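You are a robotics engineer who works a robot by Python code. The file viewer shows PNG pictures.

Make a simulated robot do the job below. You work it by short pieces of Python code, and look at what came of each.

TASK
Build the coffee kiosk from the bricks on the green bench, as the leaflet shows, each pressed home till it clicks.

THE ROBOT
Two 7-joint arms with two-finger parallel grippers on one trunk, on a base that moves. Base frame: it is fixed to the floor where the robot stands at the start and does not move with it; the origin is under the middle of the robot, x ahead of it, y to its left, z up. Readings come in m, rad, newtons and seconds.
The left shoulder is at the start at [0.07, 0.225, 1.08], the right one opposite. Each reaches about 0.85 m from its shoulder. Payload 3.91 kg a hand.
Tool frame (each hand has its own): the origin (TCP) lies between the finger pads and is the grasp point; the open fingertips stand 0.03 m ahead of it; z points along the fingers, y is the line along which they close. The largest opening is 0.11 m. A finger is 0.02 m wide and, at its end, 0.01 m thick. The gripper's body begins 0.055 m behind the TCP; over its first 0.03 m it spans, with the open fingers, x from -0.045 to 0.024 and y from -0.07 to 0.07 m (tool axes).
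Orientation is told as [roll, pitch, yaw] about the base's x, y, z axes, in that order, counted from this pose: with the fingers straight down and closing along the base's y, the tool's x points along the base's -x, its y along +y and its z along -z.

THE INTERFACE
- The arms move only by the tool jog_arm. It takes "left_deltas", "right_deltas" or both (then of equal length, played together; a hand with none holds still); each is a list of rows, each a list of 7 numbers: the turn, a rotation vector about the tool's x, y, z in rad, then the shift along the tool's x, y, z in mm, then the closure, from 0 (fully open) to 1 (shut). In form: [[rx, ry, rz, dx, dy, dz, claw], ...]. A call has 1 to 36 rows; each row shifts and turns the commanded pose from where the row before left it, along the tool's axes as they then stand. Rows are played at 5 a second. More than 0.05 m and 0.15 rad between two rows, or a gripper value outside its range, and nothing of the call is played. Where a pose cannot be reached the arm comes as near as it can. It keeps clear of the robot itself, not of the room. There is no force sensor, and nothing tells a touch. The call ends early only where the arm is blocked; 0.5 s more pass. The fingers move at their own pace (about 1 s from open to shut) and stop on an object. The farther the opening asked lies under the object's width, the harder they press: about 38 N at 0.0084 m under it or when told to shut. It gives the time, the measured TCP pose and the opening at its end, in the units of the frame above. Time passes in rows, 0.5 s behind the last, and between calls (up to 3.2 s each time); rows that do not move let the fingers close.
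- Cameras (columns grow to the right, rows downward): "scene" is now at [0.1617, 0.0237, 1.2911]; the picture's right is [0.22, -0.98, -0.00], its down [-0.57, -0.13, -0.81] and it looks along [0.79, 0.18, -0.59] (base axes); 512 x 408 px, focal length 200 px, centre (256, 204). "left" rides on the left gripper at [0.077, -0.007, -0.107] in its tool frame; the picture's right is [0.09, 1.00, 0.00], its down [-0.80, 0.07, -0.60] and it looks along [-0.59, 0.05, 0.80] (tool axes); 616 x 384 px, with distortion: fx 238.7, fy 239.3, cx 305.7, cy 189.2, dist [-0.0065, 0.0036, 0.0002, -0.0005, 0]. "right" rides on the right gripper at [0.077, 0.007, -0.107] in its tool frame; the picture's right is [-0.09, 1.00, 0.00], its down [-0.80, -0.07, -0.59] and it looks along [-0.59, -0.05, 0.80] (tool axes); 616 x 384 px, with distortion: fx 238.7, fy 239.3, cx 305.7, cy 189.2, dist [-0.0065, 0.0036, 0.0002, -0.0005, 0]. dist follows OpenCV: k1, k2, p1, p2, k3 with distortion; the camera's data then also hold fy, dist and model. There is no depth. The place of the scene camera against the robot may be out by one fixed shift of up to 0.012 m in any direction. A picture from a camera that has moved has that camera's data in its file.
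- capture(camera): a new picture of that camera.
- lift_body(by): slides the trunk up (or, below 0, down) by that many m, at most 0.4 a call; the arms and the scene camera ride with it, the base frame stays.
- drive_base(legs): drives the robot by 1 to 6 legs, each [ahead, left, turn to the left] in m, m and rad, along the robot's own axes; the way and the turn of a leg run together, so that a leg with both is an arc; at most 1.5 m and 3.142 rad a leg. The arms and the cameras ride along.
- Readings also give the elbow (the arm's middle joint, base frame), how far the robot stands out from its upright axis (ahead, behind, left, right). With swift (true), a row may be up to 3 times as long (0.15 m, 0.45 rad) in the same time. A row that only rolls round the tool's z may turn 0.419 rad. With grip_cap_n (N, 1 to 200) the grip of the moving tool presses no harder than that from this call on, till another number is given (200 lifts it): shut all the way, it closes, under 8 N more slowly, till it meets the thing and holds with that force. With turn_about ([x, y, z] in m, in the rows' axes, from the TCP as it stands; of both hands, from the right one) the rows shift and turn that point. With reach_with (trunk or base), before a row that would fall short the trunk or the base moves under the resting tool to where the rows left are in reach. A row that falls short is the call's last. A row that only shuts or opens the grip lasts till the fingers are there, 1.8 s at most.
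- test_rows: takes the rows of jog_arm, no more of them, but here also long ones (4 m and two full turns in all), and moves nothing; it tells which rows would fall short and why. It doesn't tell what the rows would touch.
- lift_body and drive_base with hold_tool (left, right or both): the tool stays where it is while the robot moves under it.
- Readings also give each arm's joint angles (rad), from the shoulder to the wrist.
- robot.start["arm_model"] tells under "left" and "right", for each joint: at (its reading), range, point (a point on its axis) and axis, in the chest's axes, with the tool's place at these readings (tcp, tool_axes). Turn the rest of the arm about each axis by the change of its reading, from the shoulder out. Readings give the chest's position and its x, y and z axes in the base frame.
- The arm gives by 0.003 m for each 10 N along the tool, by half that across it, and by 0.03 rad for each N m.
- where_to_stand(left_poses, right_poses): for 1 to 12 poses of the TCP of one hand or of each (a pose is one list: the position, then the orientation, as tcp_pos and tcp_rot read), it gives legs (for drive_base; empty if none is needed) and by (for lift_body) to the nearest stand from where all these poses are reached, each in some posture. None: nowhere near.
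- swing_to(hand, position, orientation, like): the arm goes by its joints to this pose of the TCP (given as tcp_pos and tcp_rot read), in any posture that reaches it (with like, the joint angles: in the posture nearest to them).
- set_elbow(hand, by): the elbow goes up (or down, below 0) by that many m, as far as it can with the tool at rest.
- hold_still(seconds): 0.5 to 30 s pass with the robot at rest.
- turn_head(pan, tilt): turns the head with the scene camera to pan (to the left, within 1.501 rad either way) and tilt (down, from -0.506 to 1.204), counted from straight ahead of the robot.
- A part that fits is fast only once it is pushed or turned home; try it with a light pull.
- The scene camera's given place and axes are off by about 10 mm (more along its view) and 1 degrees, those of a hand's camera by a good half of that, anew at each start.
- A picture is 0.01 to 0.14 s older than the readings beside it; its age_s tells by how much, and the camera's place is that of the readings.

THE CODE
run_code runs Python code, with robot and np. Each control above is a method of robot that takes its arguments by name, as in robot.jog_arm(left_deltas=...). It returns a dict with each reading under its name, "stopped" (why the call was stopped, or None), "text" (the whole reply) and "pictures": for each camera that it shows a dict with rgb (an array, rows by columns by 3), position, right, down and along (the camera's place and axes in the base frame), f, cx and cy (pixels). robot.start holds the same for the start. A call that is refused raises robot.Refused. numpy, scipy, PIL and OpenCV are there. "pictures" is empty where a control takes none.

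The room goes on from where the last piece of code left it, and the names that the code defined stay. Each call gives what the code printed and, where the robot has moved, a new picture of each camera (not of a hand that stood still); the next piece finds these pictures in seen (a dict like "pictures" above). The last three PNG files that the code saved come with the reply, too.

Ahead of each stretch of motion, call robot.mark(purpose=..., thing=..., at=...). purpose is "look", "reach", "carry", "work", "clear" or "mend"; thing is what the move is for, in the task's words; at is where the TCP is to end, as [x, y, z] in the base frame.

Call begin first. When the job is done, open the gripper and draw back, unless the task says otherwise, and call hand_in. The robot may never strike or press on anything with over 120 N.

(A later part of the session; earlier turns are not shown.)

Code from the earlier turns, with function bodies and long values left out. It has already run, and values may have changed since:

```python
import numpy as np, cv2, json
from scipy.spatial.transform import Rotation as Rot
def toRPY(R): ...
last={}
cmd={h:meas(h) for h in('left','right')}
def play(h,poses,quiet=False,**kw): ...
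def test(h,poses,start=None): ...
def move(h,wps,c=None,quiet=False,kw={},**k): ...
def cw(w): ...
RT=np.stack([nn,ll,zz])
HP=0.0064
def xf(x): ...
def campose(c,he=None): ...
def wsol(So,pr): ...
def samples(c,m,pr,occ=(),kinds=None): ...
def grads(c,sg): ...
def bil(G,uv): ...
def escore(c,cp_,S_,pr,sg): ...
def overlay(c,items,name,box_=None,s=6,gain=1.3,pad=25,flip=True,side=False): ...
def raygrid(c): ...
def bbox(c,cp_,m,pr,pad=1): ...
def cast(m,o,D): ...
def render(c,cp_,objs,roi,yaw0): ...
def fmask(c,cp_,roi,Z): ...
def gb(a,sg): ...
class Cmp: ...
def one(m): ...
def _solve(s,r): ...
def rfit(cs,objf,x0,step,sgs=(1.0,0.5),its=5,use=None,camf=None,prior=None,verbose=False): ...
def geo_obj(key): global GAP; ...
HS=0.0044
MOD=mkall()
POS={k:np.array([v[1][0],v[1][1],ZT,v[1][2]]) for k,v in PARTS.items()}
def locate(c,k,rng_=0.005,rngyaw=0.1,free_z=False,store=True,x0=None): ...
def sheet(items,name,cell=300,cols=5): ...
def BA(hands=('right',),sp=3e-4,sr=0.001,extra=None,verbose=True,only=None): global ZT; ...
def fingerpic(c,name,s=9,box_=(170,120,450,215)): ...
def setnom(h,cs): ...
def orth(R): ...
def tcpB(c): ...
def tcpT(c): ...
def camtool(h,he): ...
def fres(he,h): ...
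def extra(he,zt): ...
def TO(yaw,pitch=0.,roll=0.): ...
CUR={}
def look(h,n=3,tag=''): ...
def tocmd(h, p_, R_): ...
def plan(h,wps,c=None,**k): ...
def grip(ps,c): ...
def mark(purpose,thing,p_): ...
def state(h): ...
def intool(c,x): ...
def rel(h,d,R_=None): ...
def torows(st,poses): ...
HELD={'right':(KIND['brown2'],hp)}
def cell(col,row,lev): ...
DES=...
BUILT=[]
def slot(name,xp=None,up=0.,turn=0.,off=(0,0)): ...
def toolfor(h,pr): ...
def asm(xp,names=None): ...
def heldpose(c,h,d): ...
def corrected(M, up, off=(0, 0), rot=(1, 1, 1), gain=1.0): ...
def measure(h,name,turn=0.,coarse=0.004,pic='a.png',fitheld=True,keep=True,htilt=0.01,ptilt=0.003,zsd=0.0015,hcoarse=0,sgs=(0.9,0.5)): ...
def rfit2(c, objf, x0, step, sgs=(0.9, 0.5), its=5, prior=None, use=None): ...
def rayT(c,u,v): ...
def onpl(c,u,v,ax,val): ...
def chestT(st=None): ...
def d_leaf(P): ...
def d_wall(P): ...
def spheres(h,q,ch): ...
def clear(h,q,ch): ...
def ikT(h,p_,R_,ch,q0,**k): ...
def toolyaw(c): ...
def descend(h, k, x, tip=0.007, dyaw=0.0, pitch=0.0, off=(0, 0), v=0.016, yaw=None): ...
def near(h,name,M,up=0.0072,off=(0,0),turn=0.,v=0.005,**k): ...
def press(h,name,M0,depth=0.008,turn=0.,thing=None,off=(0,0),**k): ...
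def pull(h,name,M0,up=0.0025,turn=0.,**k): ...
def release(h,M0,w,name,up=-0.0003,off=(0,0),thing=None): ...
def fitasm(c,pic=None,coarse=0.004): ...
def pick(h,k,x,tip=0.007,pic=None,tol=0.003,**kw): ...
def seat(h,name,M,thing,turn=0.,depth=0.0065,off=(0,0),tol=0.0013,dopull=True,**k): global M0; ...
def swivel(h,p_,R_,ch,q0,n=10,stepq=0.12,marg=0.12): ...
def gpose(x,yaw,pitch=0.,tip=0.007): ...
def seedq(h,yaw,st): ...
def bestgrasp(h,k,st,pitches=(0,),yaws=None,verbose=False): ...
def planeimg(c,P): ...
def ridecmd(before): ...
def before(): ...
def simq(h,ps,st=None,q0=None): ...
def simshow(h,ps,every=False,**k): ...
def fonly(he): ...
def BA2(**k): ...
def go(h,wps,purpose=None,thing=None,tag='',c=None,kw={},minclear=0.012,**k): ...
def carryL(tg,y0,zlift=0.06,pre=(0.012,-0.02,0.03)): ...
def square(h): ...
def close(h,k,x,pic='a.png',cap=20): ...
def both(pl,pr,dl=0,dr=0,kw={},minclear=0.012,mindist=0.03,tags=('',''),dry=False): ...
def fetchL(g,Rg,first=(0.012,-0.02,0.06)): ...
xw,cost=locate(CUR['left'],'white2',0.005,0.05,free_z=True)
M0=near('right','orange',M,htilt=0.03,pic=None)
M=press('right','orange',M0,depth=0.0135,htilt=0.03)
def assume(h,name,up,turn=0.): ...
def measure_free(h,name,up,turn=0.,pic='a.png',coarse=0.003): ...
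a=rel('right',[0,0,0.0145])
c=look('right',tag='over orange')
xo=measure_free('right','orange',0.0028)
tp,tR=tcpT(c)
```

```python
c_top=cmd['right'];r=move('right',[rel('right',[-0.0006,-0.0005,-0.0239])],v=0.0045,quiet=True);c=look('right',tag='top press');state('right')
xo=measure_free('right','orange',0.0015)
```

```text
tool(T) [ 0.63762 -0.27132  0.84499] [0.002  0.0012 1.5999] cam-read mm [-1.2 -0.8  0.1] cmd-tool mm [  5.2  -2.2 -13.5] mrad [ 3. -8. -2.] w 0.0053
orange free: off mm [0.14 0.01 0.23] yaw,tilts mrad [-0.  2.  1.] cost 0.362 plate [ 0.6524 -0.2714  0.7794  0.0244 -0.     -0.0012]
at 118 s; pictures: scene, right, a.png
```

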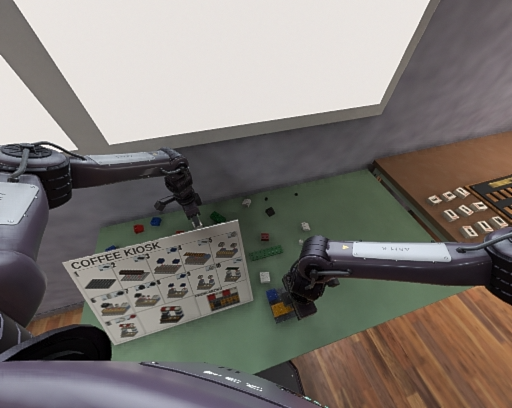

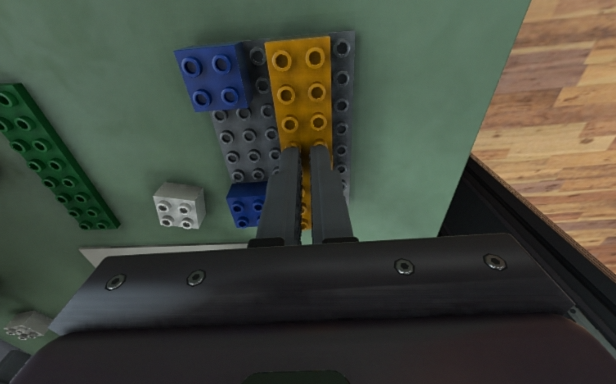

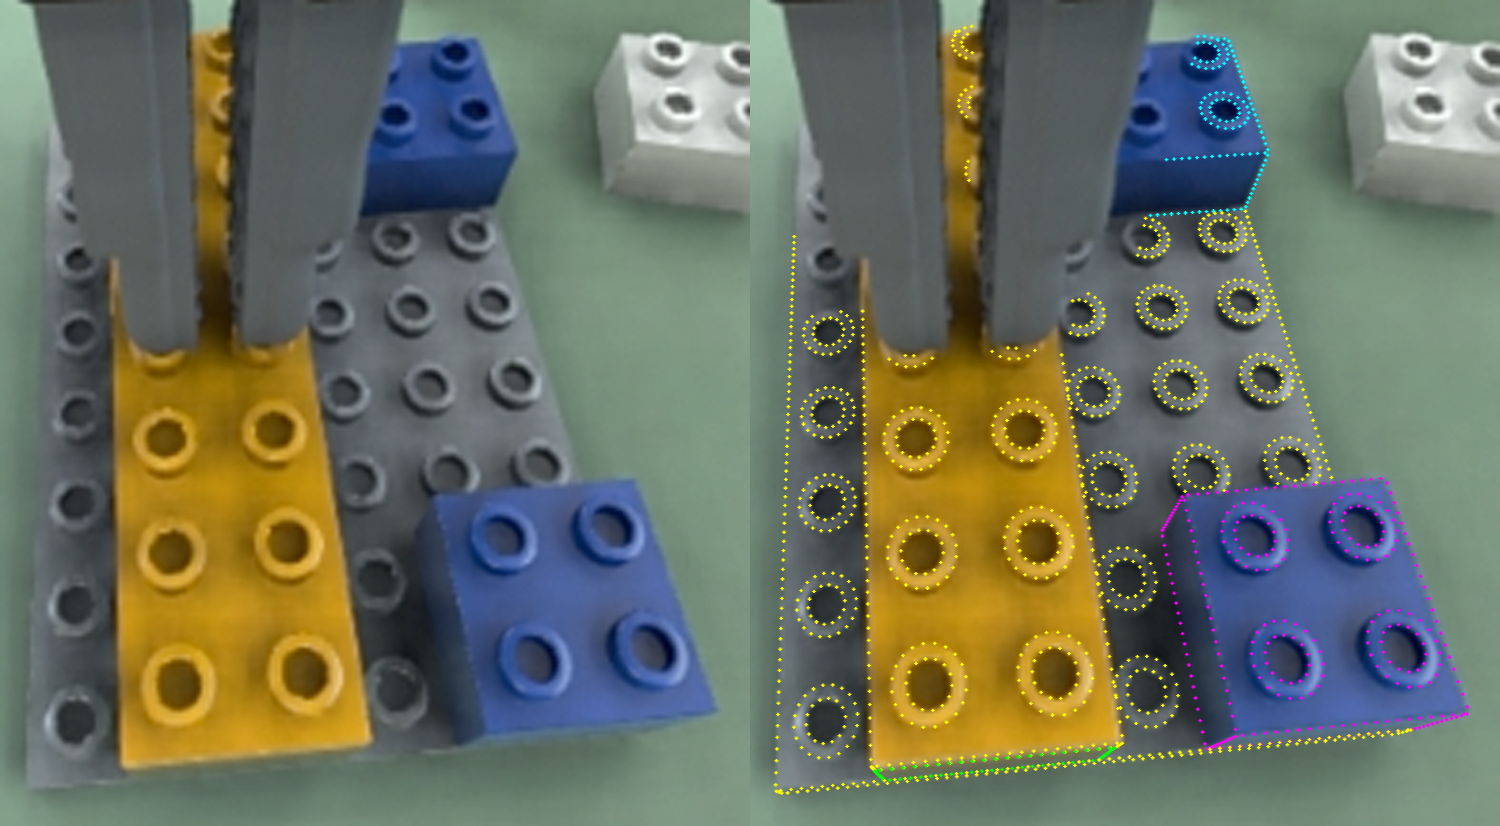

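```python
BUILT.append('orange')
x=POS['white1'];ch=chestT()
for pt in(0,-0.15,-0.25):
    g,Rg=gpose(x,x[3]+np.pi/2,pt);q,e=ikT('right',g,Rg,ch,last['right_joint angles']);print(pt,round(e,4),*clear('right',q,ch))
g,Rg=gpose(x,x[3]+np.pi/2,-0.2);tp,tR=tcpT(CUR['right'])
CUR['right']['cmd']=(c_top[0]+RT.T@np.array([-0.0006,-0.0005,-0.0095]),c_top[1])  # offset as without load
c=go('right',[(tp+[0,0,0.025],tR),(g+[-0.02,-0.015,0.055],Rg),(g+[0,0,0.04],Rg)],'reach','white 2x2 brick','pre white1',c=cw(0.042),cfrac=(0.3,1),blend=0.015,v=0.03)
x,cost=locate(c,'white1',0.005,0.05,free_z=True);print(x,cost);overlay(c,[(MOD['b22'],xf(x))],'a.png',side=True);
```

```text
0 0.0001 0.011 body 0.306 wrist
-0.15 0.0 0.024 body 0.319 wrist
-0.25 0.0 0.034 body 0.325 body
sim rows 7 max err 0.0002 leaflet (np.float64(0.034), 'body') row 6 wall (np.float64(0.313), 'body') row 6 end q [ 1.26  0.17 -1.89  1.45 -0.99 -0.14  0.87]
pre white1 rows 7 t 120.2 q [ 1.25  0.18 -1.89  1.48 -1.   -0.17  0.9 ] clear 0.03 body 0.316 body
  tool(T) [ 0.746   -0.22117  0.85805] [-0.0002 -0.1999  1.3498] cam-read mm [-2.4  0.9 -0.4] cmd-tool mm [ 4.6 -5.1  0.5] mrad [ 3. -8. -1.] w 0.0425
[ 0.74738 -0.21772  0.77958 -0.21913] 0.309
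at 120 s; pictures: scene, right, a.png
```

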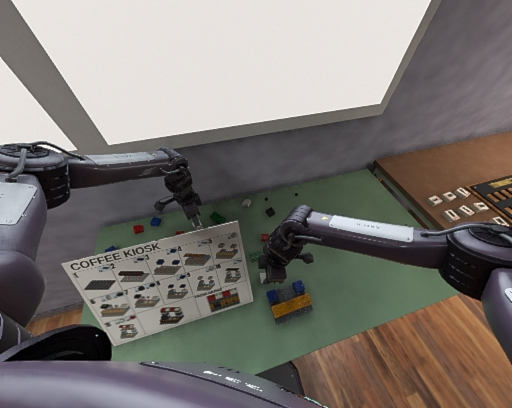

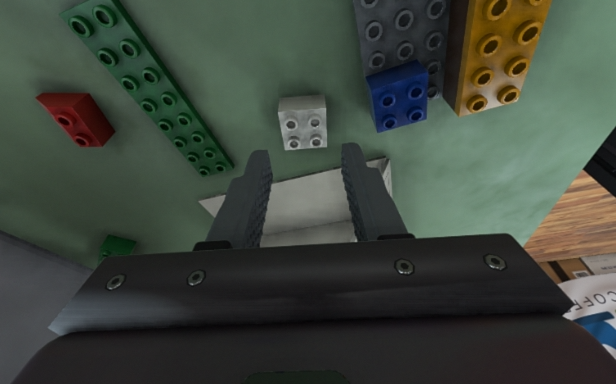

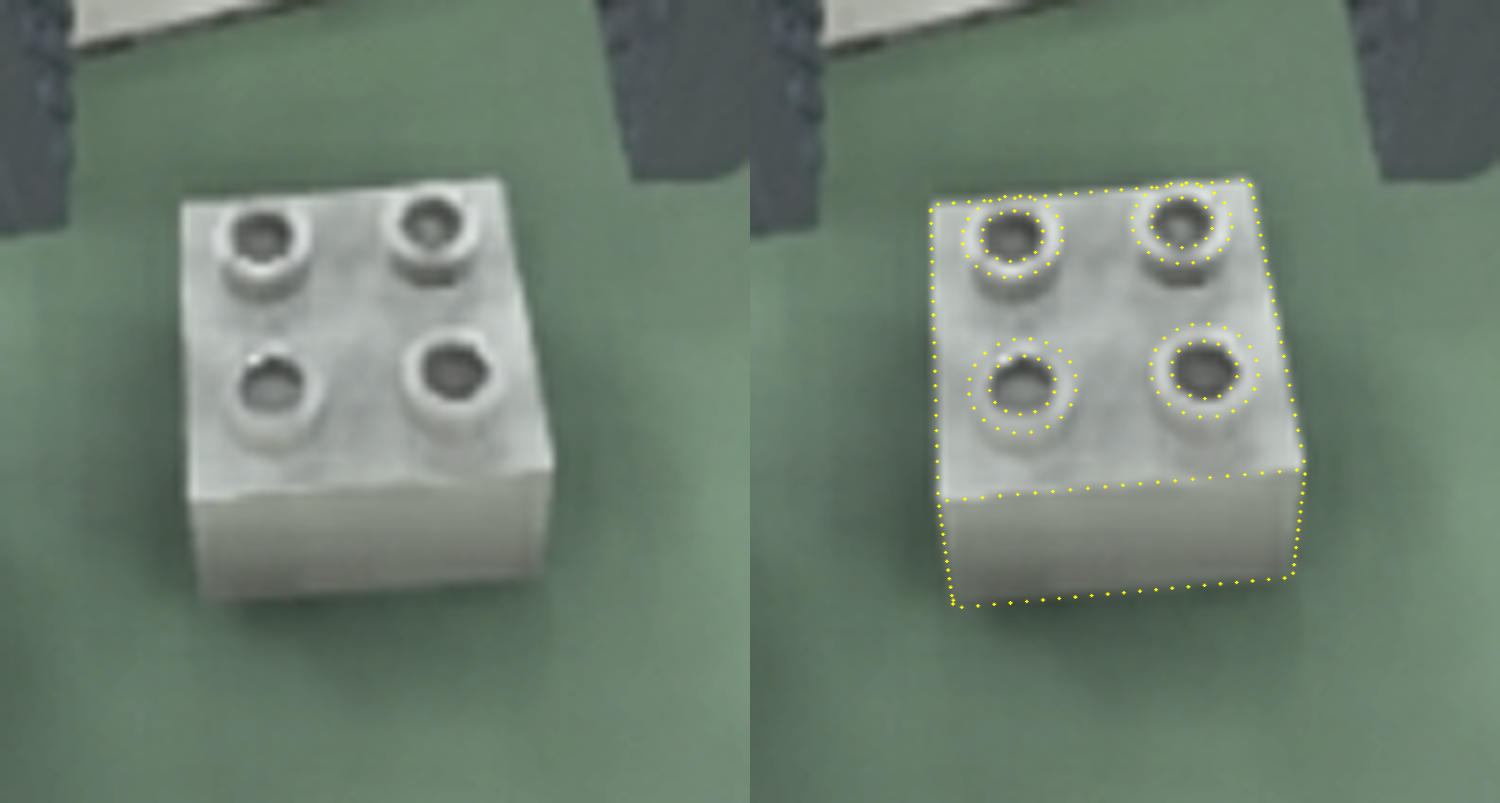

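```python
x1=pick('right','white1',x,tip=0.005,dyaw=np.pi/2,pitch=-0.2,off=(0.001,0))
tp,tR=tcpT(CUR['right']);tg=toolfor('right',slot('whiteR1',up=0.016));print(toRPY(tg[1]))
c=go('right',[(tp+[0,0,0.052],tR),(tg[0]+[0.01,0.012,0.012],tg[1]),tg],'carry','white 2x2 brick','hover whiteR1',blend=0.015,v=0.03,kw=dict(grip_cap_n=200))
M=measure('right','whiteR1',coarse=0.005)
```

```text
white1 down: part from fingertips fwd,left,up mm [ 0.8 -0.  -7. ] yaw err -0.0 cost 0.386 cmd-tool [ 6.3 -3.1  1.8]
white1 closed: w 0.0307 t 122.7 in tool mm [ 0.3 -0.  38. ] rot [0.156 0.154 1.565] cost 0.443
[ 0.      -0.19753  1.59515]
sim rows 8 max err 0.0002 leaflet (np.float64(0.033), 'body') row 0 wall (np.float64(0.314), 'body') row 1 end q [ 1.33  0.48 -1.98  1.63 -0.95 -0.07  0.49]
hover whiteR1 rows 8 t 124.7 q [ 1.35  0.48 -1.99  1.67 -0.95 -0.08  0.53] clear 0.127 body 0.378 wrist
  tool(T) [ 0.68475 -0.32513  0.85725] [-0.0037 -0.2017  1.5969] cam-read mm [-0.7  0.  -1.1] cmd-tool mm [ 5.2 -3.9  1.1] mrad [ 1. -5.  2.] w 0.0302
whiteR1 err mm [-1.5  -0.5  16.76] mrad [ 2. -3. -0.] cost 0.382 | plate [ 0.653  -0.2709  0.7785  0.0241  0.0011 -0.001 ] | held [ 1.   0.1 37. ] d [ 0.7  0.2 -1.   1.2  0.2  0.8]
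at 125 s; pictures: scene, right, a.png
```

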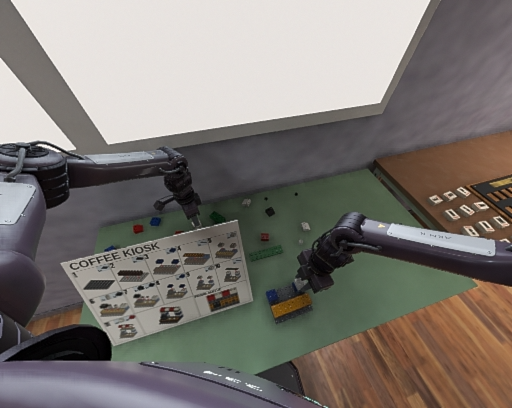

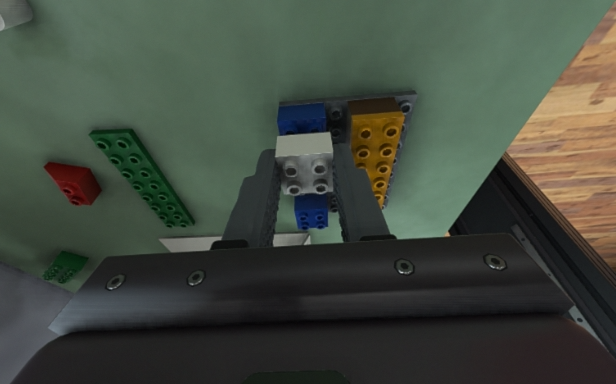

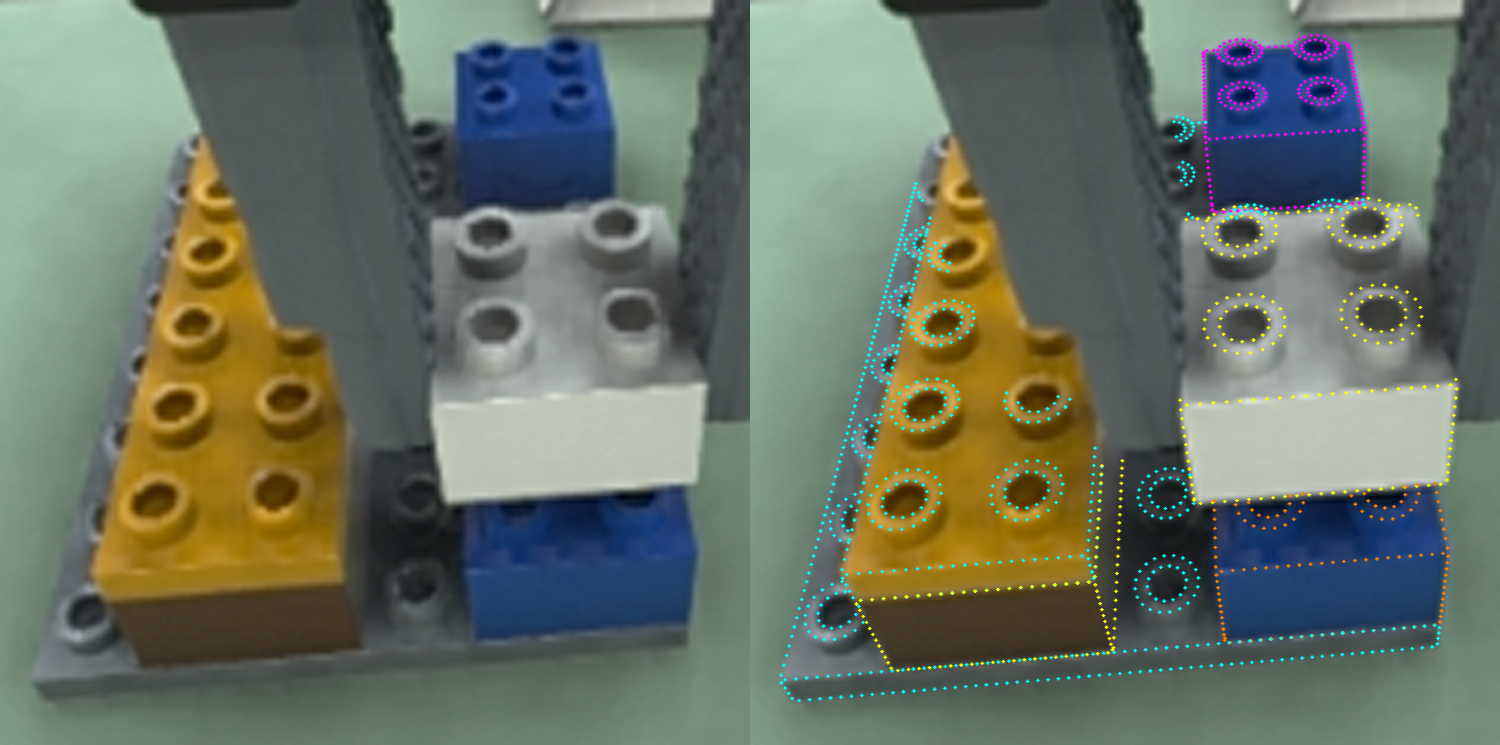

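```python
M=seat('right','whiteR1',M,'white 2x2 brick')
```

```text
whiteR1 err mm [-0.45 -0.77  7.53] mrad [ 1.  1. -3.] cost 0.389 | plate [ 0.6542 -0.2701  0.7779  0.0253  0.0019 -0.0009] | held [ 0.9  0.1 37.2] d [-0.1  0.   0.2  0.9 -0.1 -1. ]
whiteR1 err mm [ 0.18 -0.3   0.45] mrad [ 1. -2. -5.] cost 0.398 | plate [ 0.6535 -0.2695  0.78    0.0282  0.0012 -0.0005] | held [ 0.9  0.1 37.1] d [ 0.   0.  -0.1  0.4 -0.1  0.8]
  pressing with about 23 N
whiteR1 err mm [ 0.21 -0.23  0.46] mrad [-1. -2. -5.] cost 0.41 | plate [ 0.6522 -0.2689  0.7818  0.0358  0.0005 -0.0008] | held [ 0.9  0.1 37.1] d [-0.1 -0.   0.   0.1 -0.1  0.1]
  hand rose mm 2.5 1.8
at 128 s; pictures: scene, right, a.png, b.png
```

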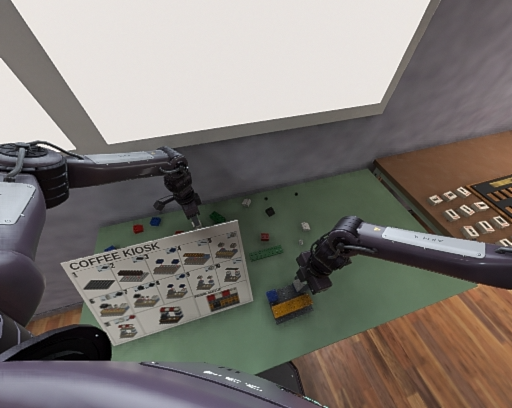

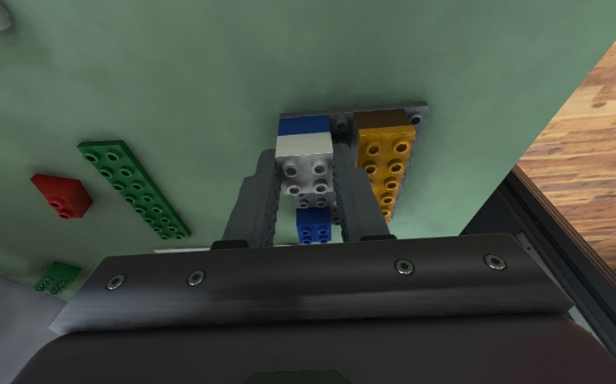

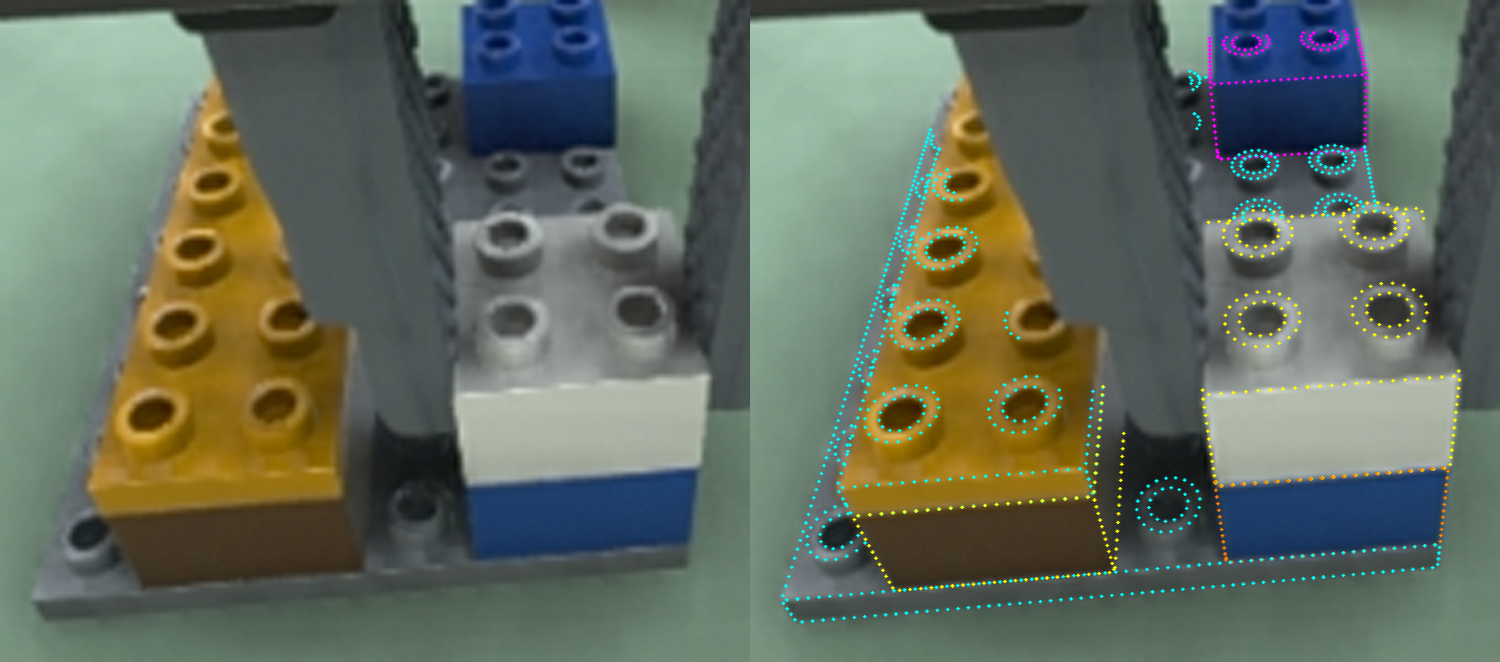

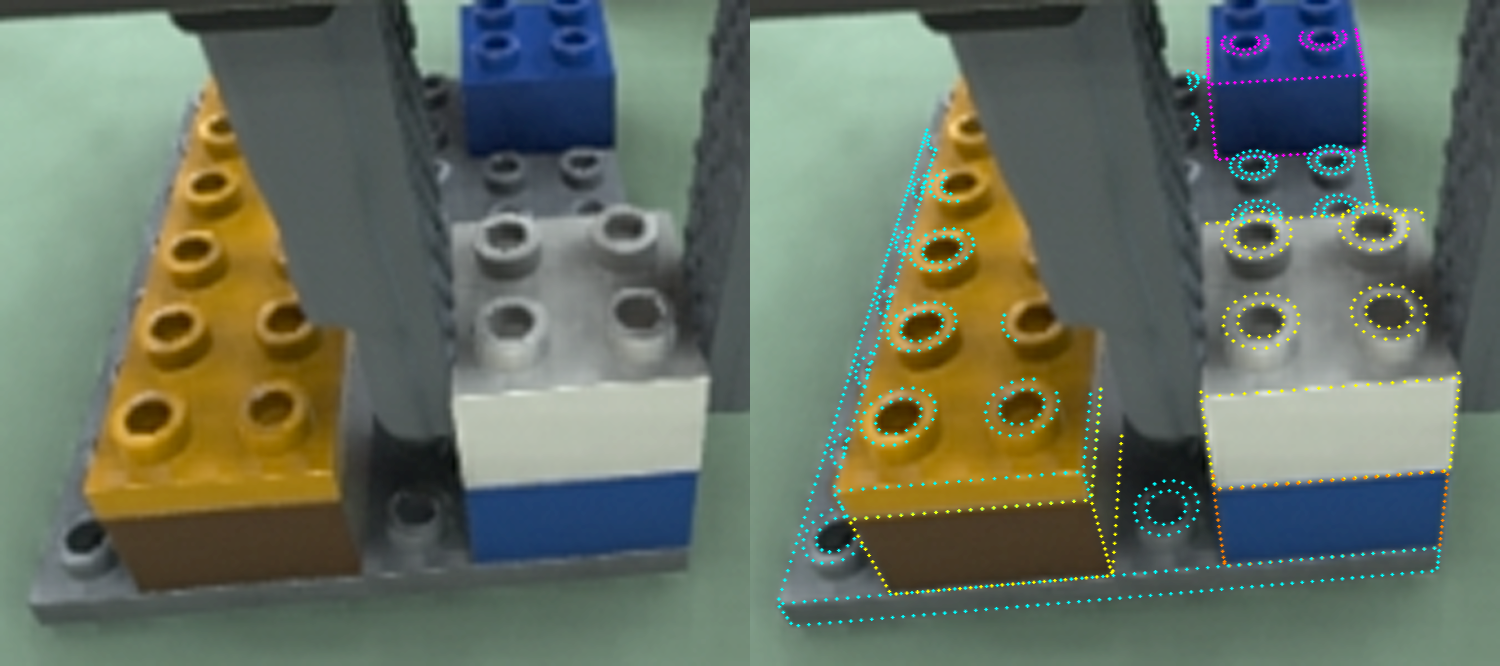

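```python
release('right',M0,0.038,'whiteR1',thing='white 2x2 brick')
x=POS['cup1'];g,Rg=gpose(x,1.595);tp,tR=tcpT(CUR['right'])
c=go('right',[(tp+[0,0,0.035],tR),(g+[-0.02,0.01,0.06],Rg),(g+[0,0,0.04],Rg)],'reach','white round 1x1 brick','pre cup1',blend=0.015,v=0.035)
x,cost=locate(c,'cup1',0.005,0.0,free_z=False);print(x,cost);overlay(c,[(MOD['cup'],xf(x))],'a.png',side=True);
print(locate(c,'cup1',0,0.0,free_z=True,store=False,x0=x))
for k in['green','rs1','ws1']: print(k,POS[k],locate(c,k,0.003,0.0,free_z=True))
```

```text
released whiteR1 w 0.0383 t 129.5
sim rows 8 max err 0.0001 leaflet (np.float64(0.13), 'body') row 0 wall (np.float64(0.227), 'wrist') row 7 end q [ 1.36  0.   -2.06  0.8  -1.05  0.17  0.29]
pre cup1 rows 8 t 132.1 q [ 1.36  0.04 -2.04  0.87 -1.06  0.12  0.31] clear 0.183 wrist 0.234 wrist
  tool(T) [ 0.83462 -0.40074  0.85291] [-0.0043 -0.0023  1.5931] cam-read mm [-0.6 -0.  -2.6] cmd-tool mm [ 6.1 -2.2  2.8] mrad [-1. -4. -2.] w 0.0383
[ 0.83604 -0.3983   0.77924  0.     ] 0.258
(array([ 0.83605, -0.3978 ,  0.77831,  0.     ]), 0.246)
green [ 0.83574 -0.25545  0.77924  1.55567] (array([ 0.83634, -0.25573,  0.77858,  1.55674]), 0.222)
rs1 [ 0.90143 -0.27129  0.77924  2.82711] (array([ 0.89843, -0.27429,  0.77924,  2.82711]), 9)
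ws1 [ 0.89482 -0.44911  0.77924  1.44642] (array([ 0.89651, -0.44839,  0.77791,  1.44582]), 0.271)
at 132 s; pictures: scene, right, a.png
```

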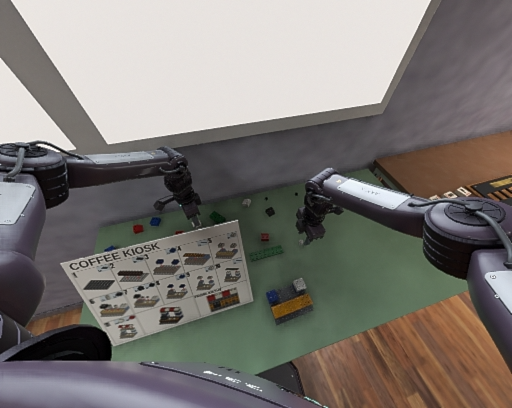

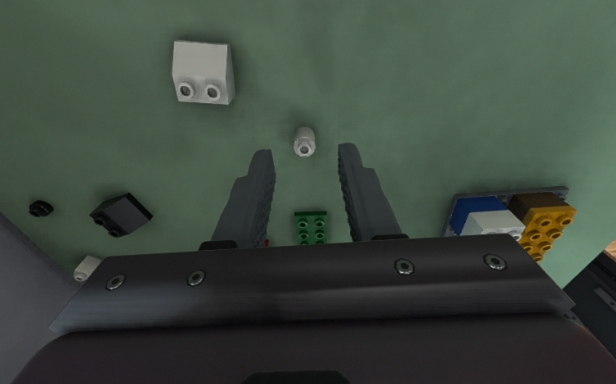

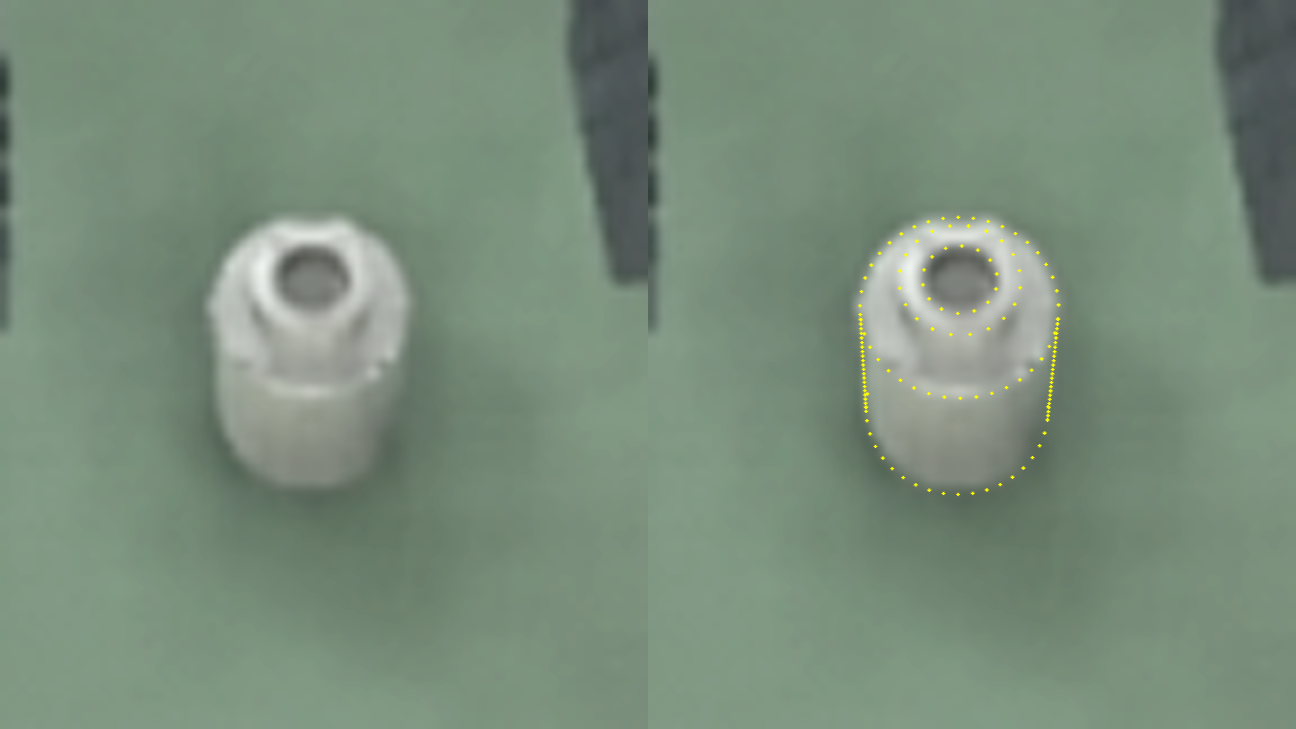

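```python
x=np.array([0.83605,-0.3978,0.7783,1.595]);g,Rg=gpose(x,1.595);test('right',plan('right',[(g,Rg)]))
x1=pick('right','cup1',x,pic='a.png')
c=look('left',tag='pre white2 again');xw,cost=locate(c,'white2',0.003,0.0,free_z=True);print(xw,cost)
mark('reach','white 2x2 brick behind the leaflet',xw[:3]+[0,0,0.037])
x1=pick('left','white2',xw,dyaw=-np.pi/2,pic='b.png')
```

```text
every row is in reach
cup1 down: part from fingertips fwd,left,up mm [ 1.3  1.5 -9. ] yaw err 0.003 cost 0.242 cmd-tool [ 5.8 -2.6  1.5]
Traceback (most recent call last):
  File "code72", line 3, in <module>
    x1=pick('right','cup1',x,pic='a.png')
  File "code46", line 4, in pick
    if r['stopped'] or abs(lat)>tol or abs(-d[2]-want)>0.002: raise RuntimeError('check before closing')
                                                              ^^^^^^^^^^^^^^^^^^^^^^^^^^^^^^^^^^^^^^^^^^
RuntimeError: check before closing
at 133 s; pictures: scene, right
```

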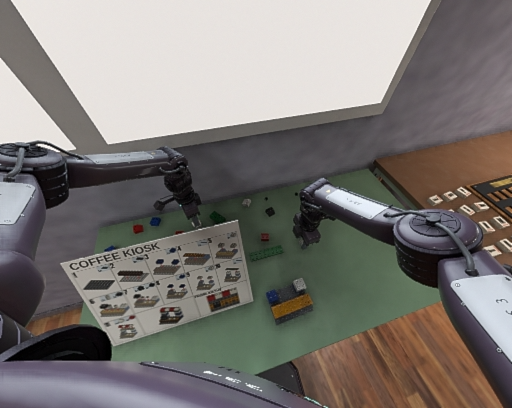

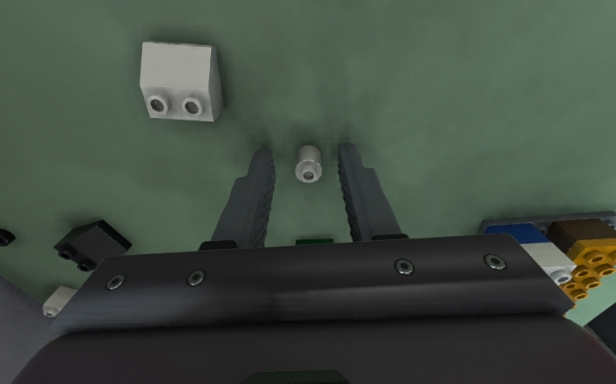

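```python
c=CUR['right'];xs,cost=locate(c,'ws1',0.003,0.0,free_z=True,store=False);print(xs,cost)
x=np.array([0.836,-0.398,xs[2],1.595]);x,cost=locate(c,'cup1',0.003,0.0,store=False,x0=x);print(x,cost,locate(c,'cup1',0,0.0,store=False,x0=x,free_z=True));print(intool(c,x)[0]*1000)
g,Rg=gpose(x,1.595);g[2]=x[2]+0.037
r=play('right',plan('right',[(g,Rg)],v=0.005),quiet=True)
x1=close('right','cup1',x)
c=look('left',tag='pre white2 again');xw,cost=locate(c,'white2',0.003,0.0,free_z=True);print(xw,cost)
mark('reach','white 2x2 brick behind the leaflet',xw[:3]+[0,0,0.037])
x1=pick('left','white2',xw,dyaw=-np.pi/2,pic='b.png')
```

```text
[ 0.89517 -0.44815  0.779    1.44734] 0.333
[ 0.83477 -0.39735  0.779    1.595  ] 0.256 (array([ 0.83482, -0.39649,  0.7777 ,  1.595  ]), 0.241)
[-0.4776   1.55871 37.62811]
cup1 closed: w 0.0146 t 136.0 in tool mm [-0.9 -0.  38.4] rot [0.004 0.007 0.001] cost 0.362
[ 1.03328 -0.0189   0.77882  0.22605] 0.283
white2 down: part from fingertips fwd,left,up mm [-1.   0.6 -6.2] yaw err -0.003 cost 0.297 cmd-tool [ 1.9 -0.6 -0.3]
white2 closed: w 0.0308 t 139.3 in tool mm [ 1.   0.  36.1] rot [ 0.004 -0.003 -1.563] cost 0.421
at 139 s; pictures: scene, right, left, a.png, b.png
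```

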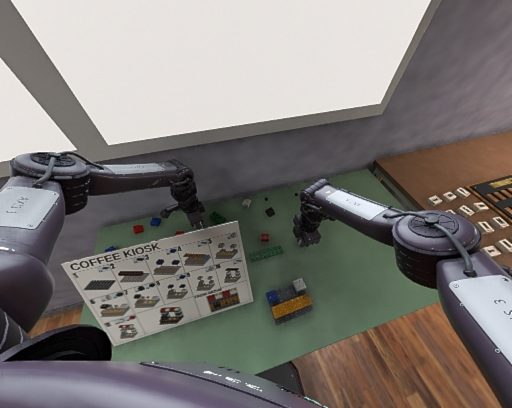

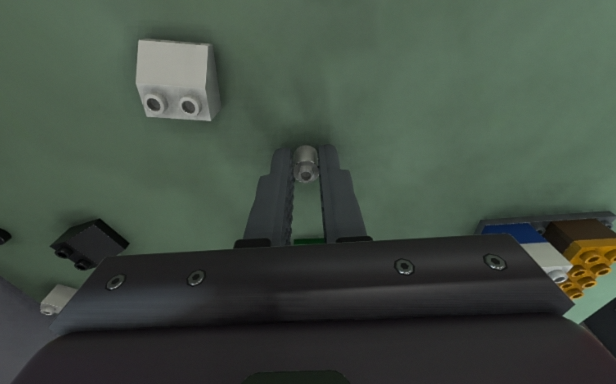

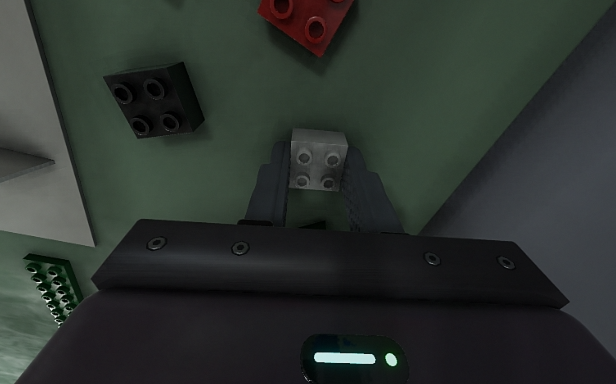

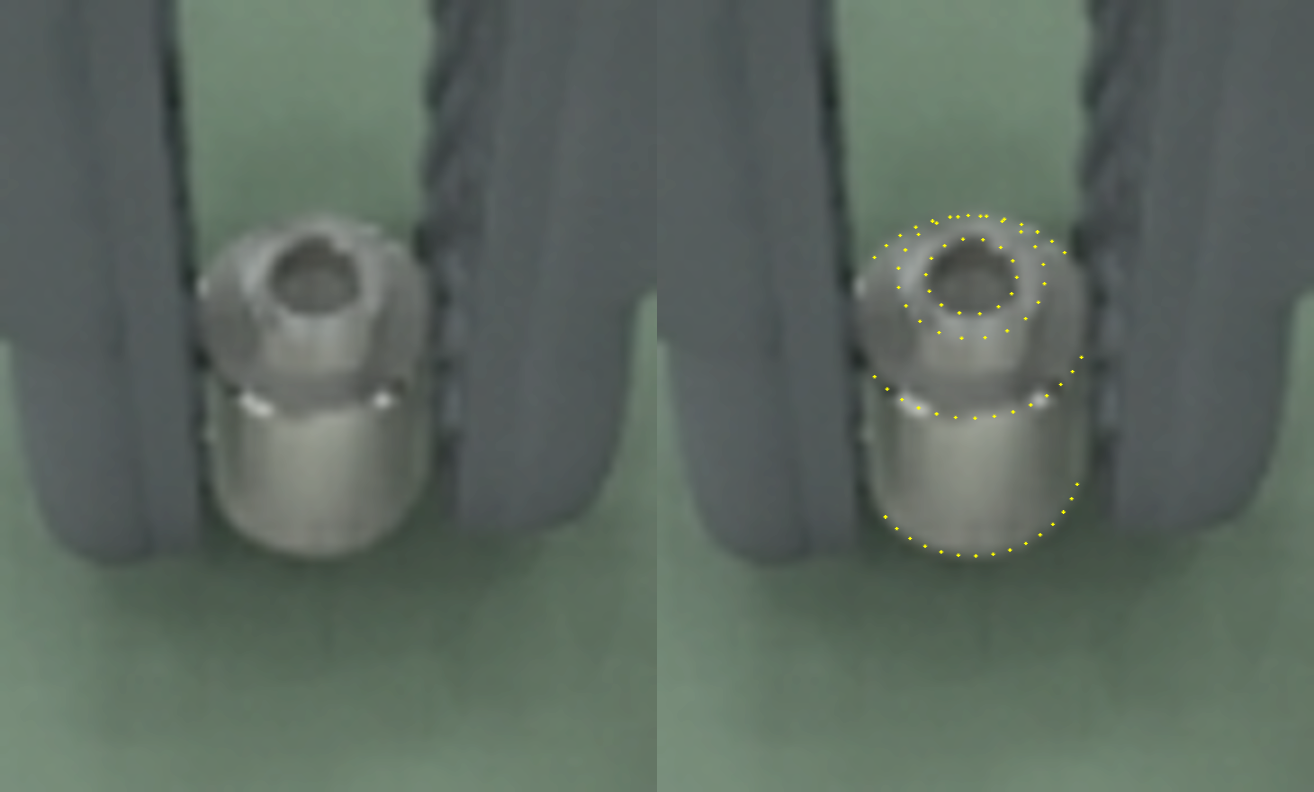

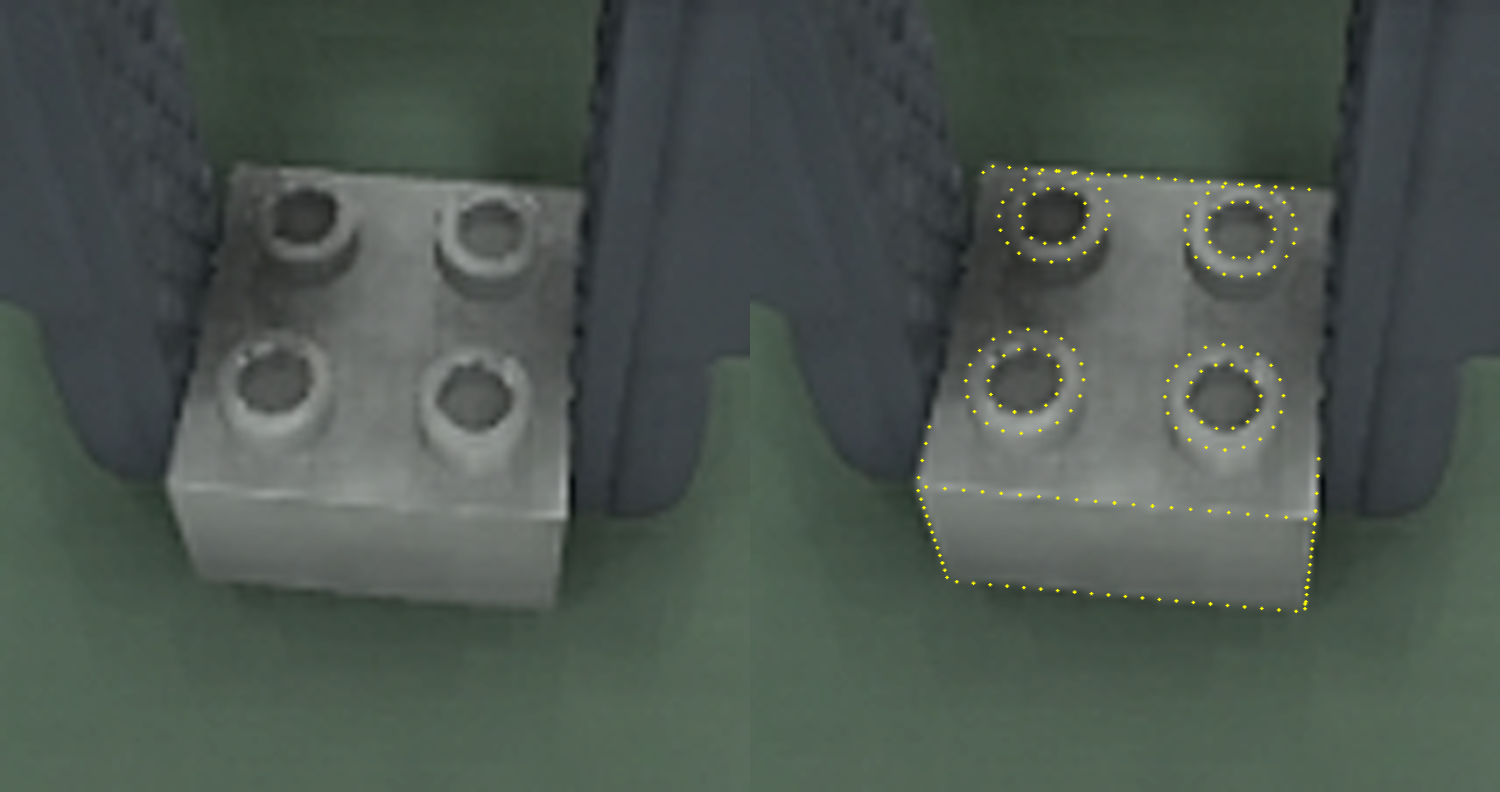

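```python
c=CUR['right'];xs,cost=locate(c,'ws1',0.002,0.0,free_z=True,store=False);x,cost=locate(c,'cup1',0.002,0.0,store=False,x0=[0.835,-0.397,xs[2],1.595]);print(xs[2],intool(c,x)[0]*1000,cost)
HELD['right']=('cup',intool(c,x));square('right')
tp,tR=tcpT(CUR['right']);WAITR=np.array([0.64,-0.47,0.905])
pr=plan('right',[(tp+[0,0,0.06],tR),(WAITR,TO(1.595))],blend=0.025)
tp,tR=tcpT(CUR['left']);tg=toolfor('left',slot('whiteL1',up=0.016,turn=-np.pi/2));wp=carryL(tg,-1.34,zlift=0.055);wp.pop(1)
wp.insert(1,(np.array([1.0,-0.08,0.905]),TO(-1.65)))
pl=plan('left',wp,blend=0.035,v=0.042)
mark('carry','white 2x2 brick',tg[0])
both(pl,pr,kw=dict(grip_cap_n=200),tags=('hover whiteL1','wait'))
M=measure('left','whiteL1',turn=-np.pi/2,coarse=0.006)
```

```text
0.778170752458812 [-0.5661   0.011   37.66815] 0.372
sim rows 21 max err 0.0 leaflet (np.float64(0.031), 'cam') row 20 wall (np.float64(0.031), 'wrist') row 0 end q [ 1.38  0.18 -2.09  1.74 -1.05 -0.28  0.59]
sim rows 21 max err 0.0001 leaflet (np.float64(0.18), 'wrist') row 0 wall (np.float64(0.227), 'wrist') row 0 end q [ 1.52  0.78 -2.04  1.75 -1.07 -0.13  0.33]
arm to arm 0.074 row 16 of 21
left hover whiteL1 t 144.7 q [ 1.36  0.21 -2.08  1.75 -1.06 -0.3   0.57] 0.03 cam 0.23 upper
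  tool(T) [ 0.68372 -0.22275  0.85759] [-0.0009  0.0046 -3.1054] cam-read mm [-1.4 -0.9  0.4] cmd-tool mm [1.1 0.3 0.2] mrad [-0. -1. -2.] w 0.0304
right wait t 144.7 q [ 1.55  0.77 -2.08  1.78 -1.06 -0.12  0.37] 0.268 body 0.412 body
  tool(T) [ 0.63909 -0.4678   0.90757] [ 0.002  -0.0036  1.5949] cam-read mm [-1.7  1.2 -1. ] cmd-tool mm [ 5.8 -4.6 -0.9] mrad [-3. -9.  1.] w 0.0143
whiteL1 err mm [ 2.11 -1.28 16.22] mrad [ 0.  2. -3.] cost 0.355 | plate [ 0.6524 -0.2706  0.7799  0.0345  0.0001  0.0016] | held [ 1.1  0.  35.9] d [ 0.   0.  -0.2  4.2 -0.3 -3.2]
at 145 s; pictures: scene, right, left, a.png
```

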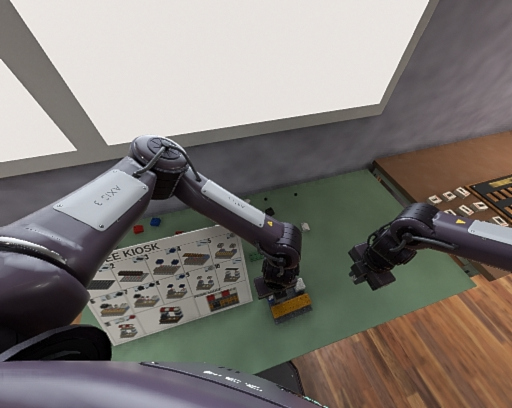

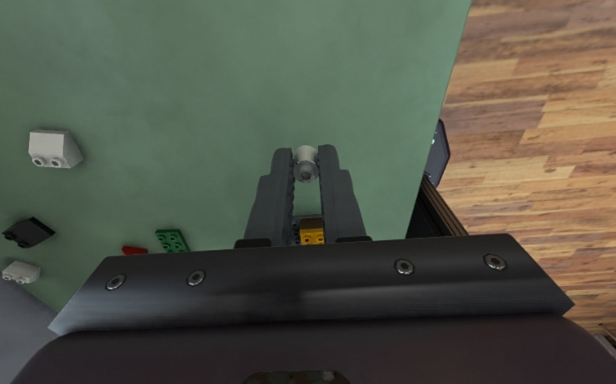

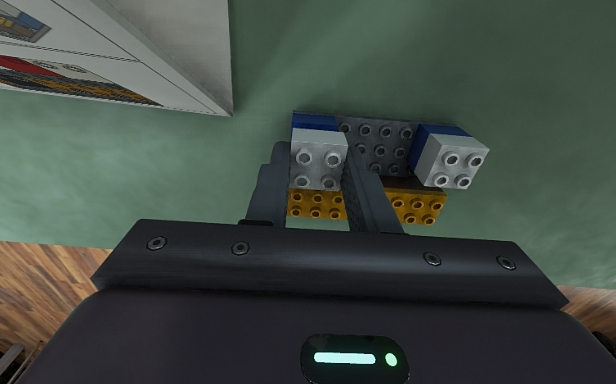

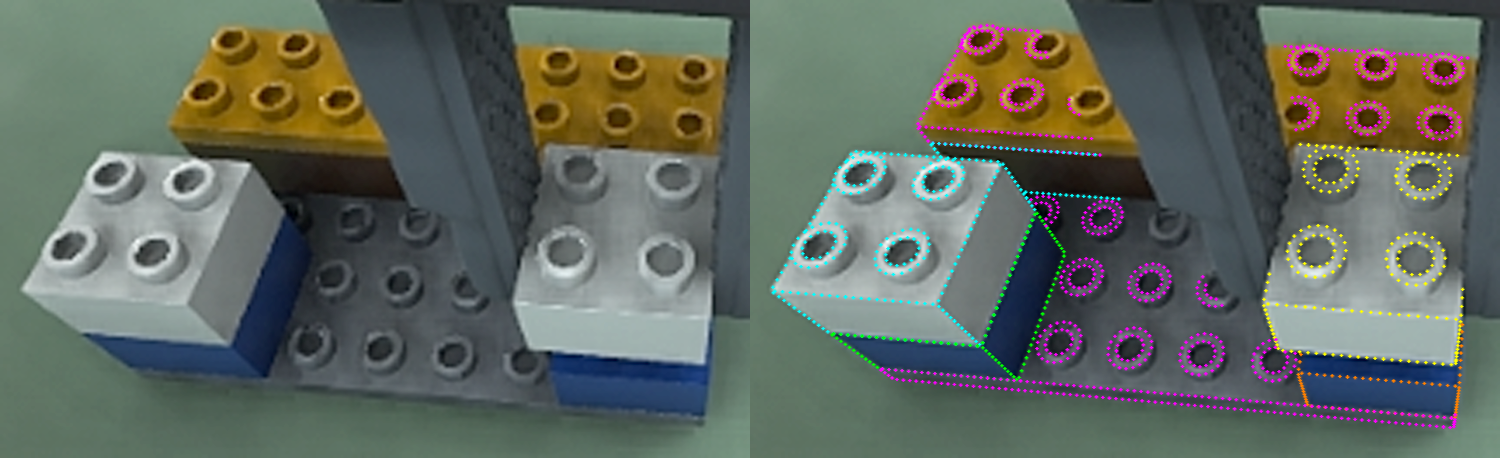

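```python
M=seat('left','whiteL1',M,'white 2x2 brick',turn=-np.pi/2)
for yw in(0.418-np.pi,0.418-np.pi/2):
    g,Rg=gpose(POS['k22'],yw);wp=fetchL(g,Rg)+[(g,Rg)];simshow('left',plan('left',wp,blend=0.03,v=0.042))
```

```text
whiteL1 err mm [-0.46  0.08  7.48] mrad [ 1.  4. -4.] cost 0.342 | plate [ 0.6516 -0.2711  0.7802  0.0342  0.0008  0.0023] | held [ 1.   0.1 35.8] d [-0.   0.1 -0.1  1.8  0.5 -3.3]
whiteL1 err mm [-0.52  0.09 -0.71] mrad [ 3.  9. -3.] cost 0.351 | plate [ 0.6522 -0.2706  0.7803  0.0318  0.0002  0.0028] | held [ 0.7  0.1 36.1] d [-0.3  0.   0.3  0.9  0.  -3.7]
  pressing with about 19 N
whiteL1 err mm [-0.64  0.11 -0.89] mrad [ 2. 11. -3.] cost 0.356 | plate [ 0.653  -0.2697  0.7824  0.0319 -0.0004  0.0017] | held [ 0.6  0.1 36.3] d [-0.1  0.   0.1  0.5  0.1 -2.7]
  hand rose mm 2.9 2.0
sim rows 18 max err 0.0 leaflet (np.float64(0.032), 'cam') row 0 wall (np.float64(0.043), 'cam') row 10 end q [ 1.39  0.91 -2.2   1.51 -0.79 -0.07  0.05]
sim rows 24 max err 0.0 leaflet (np.float64(0.027), 'body') row 18 wall (np.float64(0.066), 'cam') row 11 end q [ 1.2   0.97 -1.91  1.48 -0.91 -0.16  1.51]
at 148 s; pictures: scene, left, a.png, b.png
```

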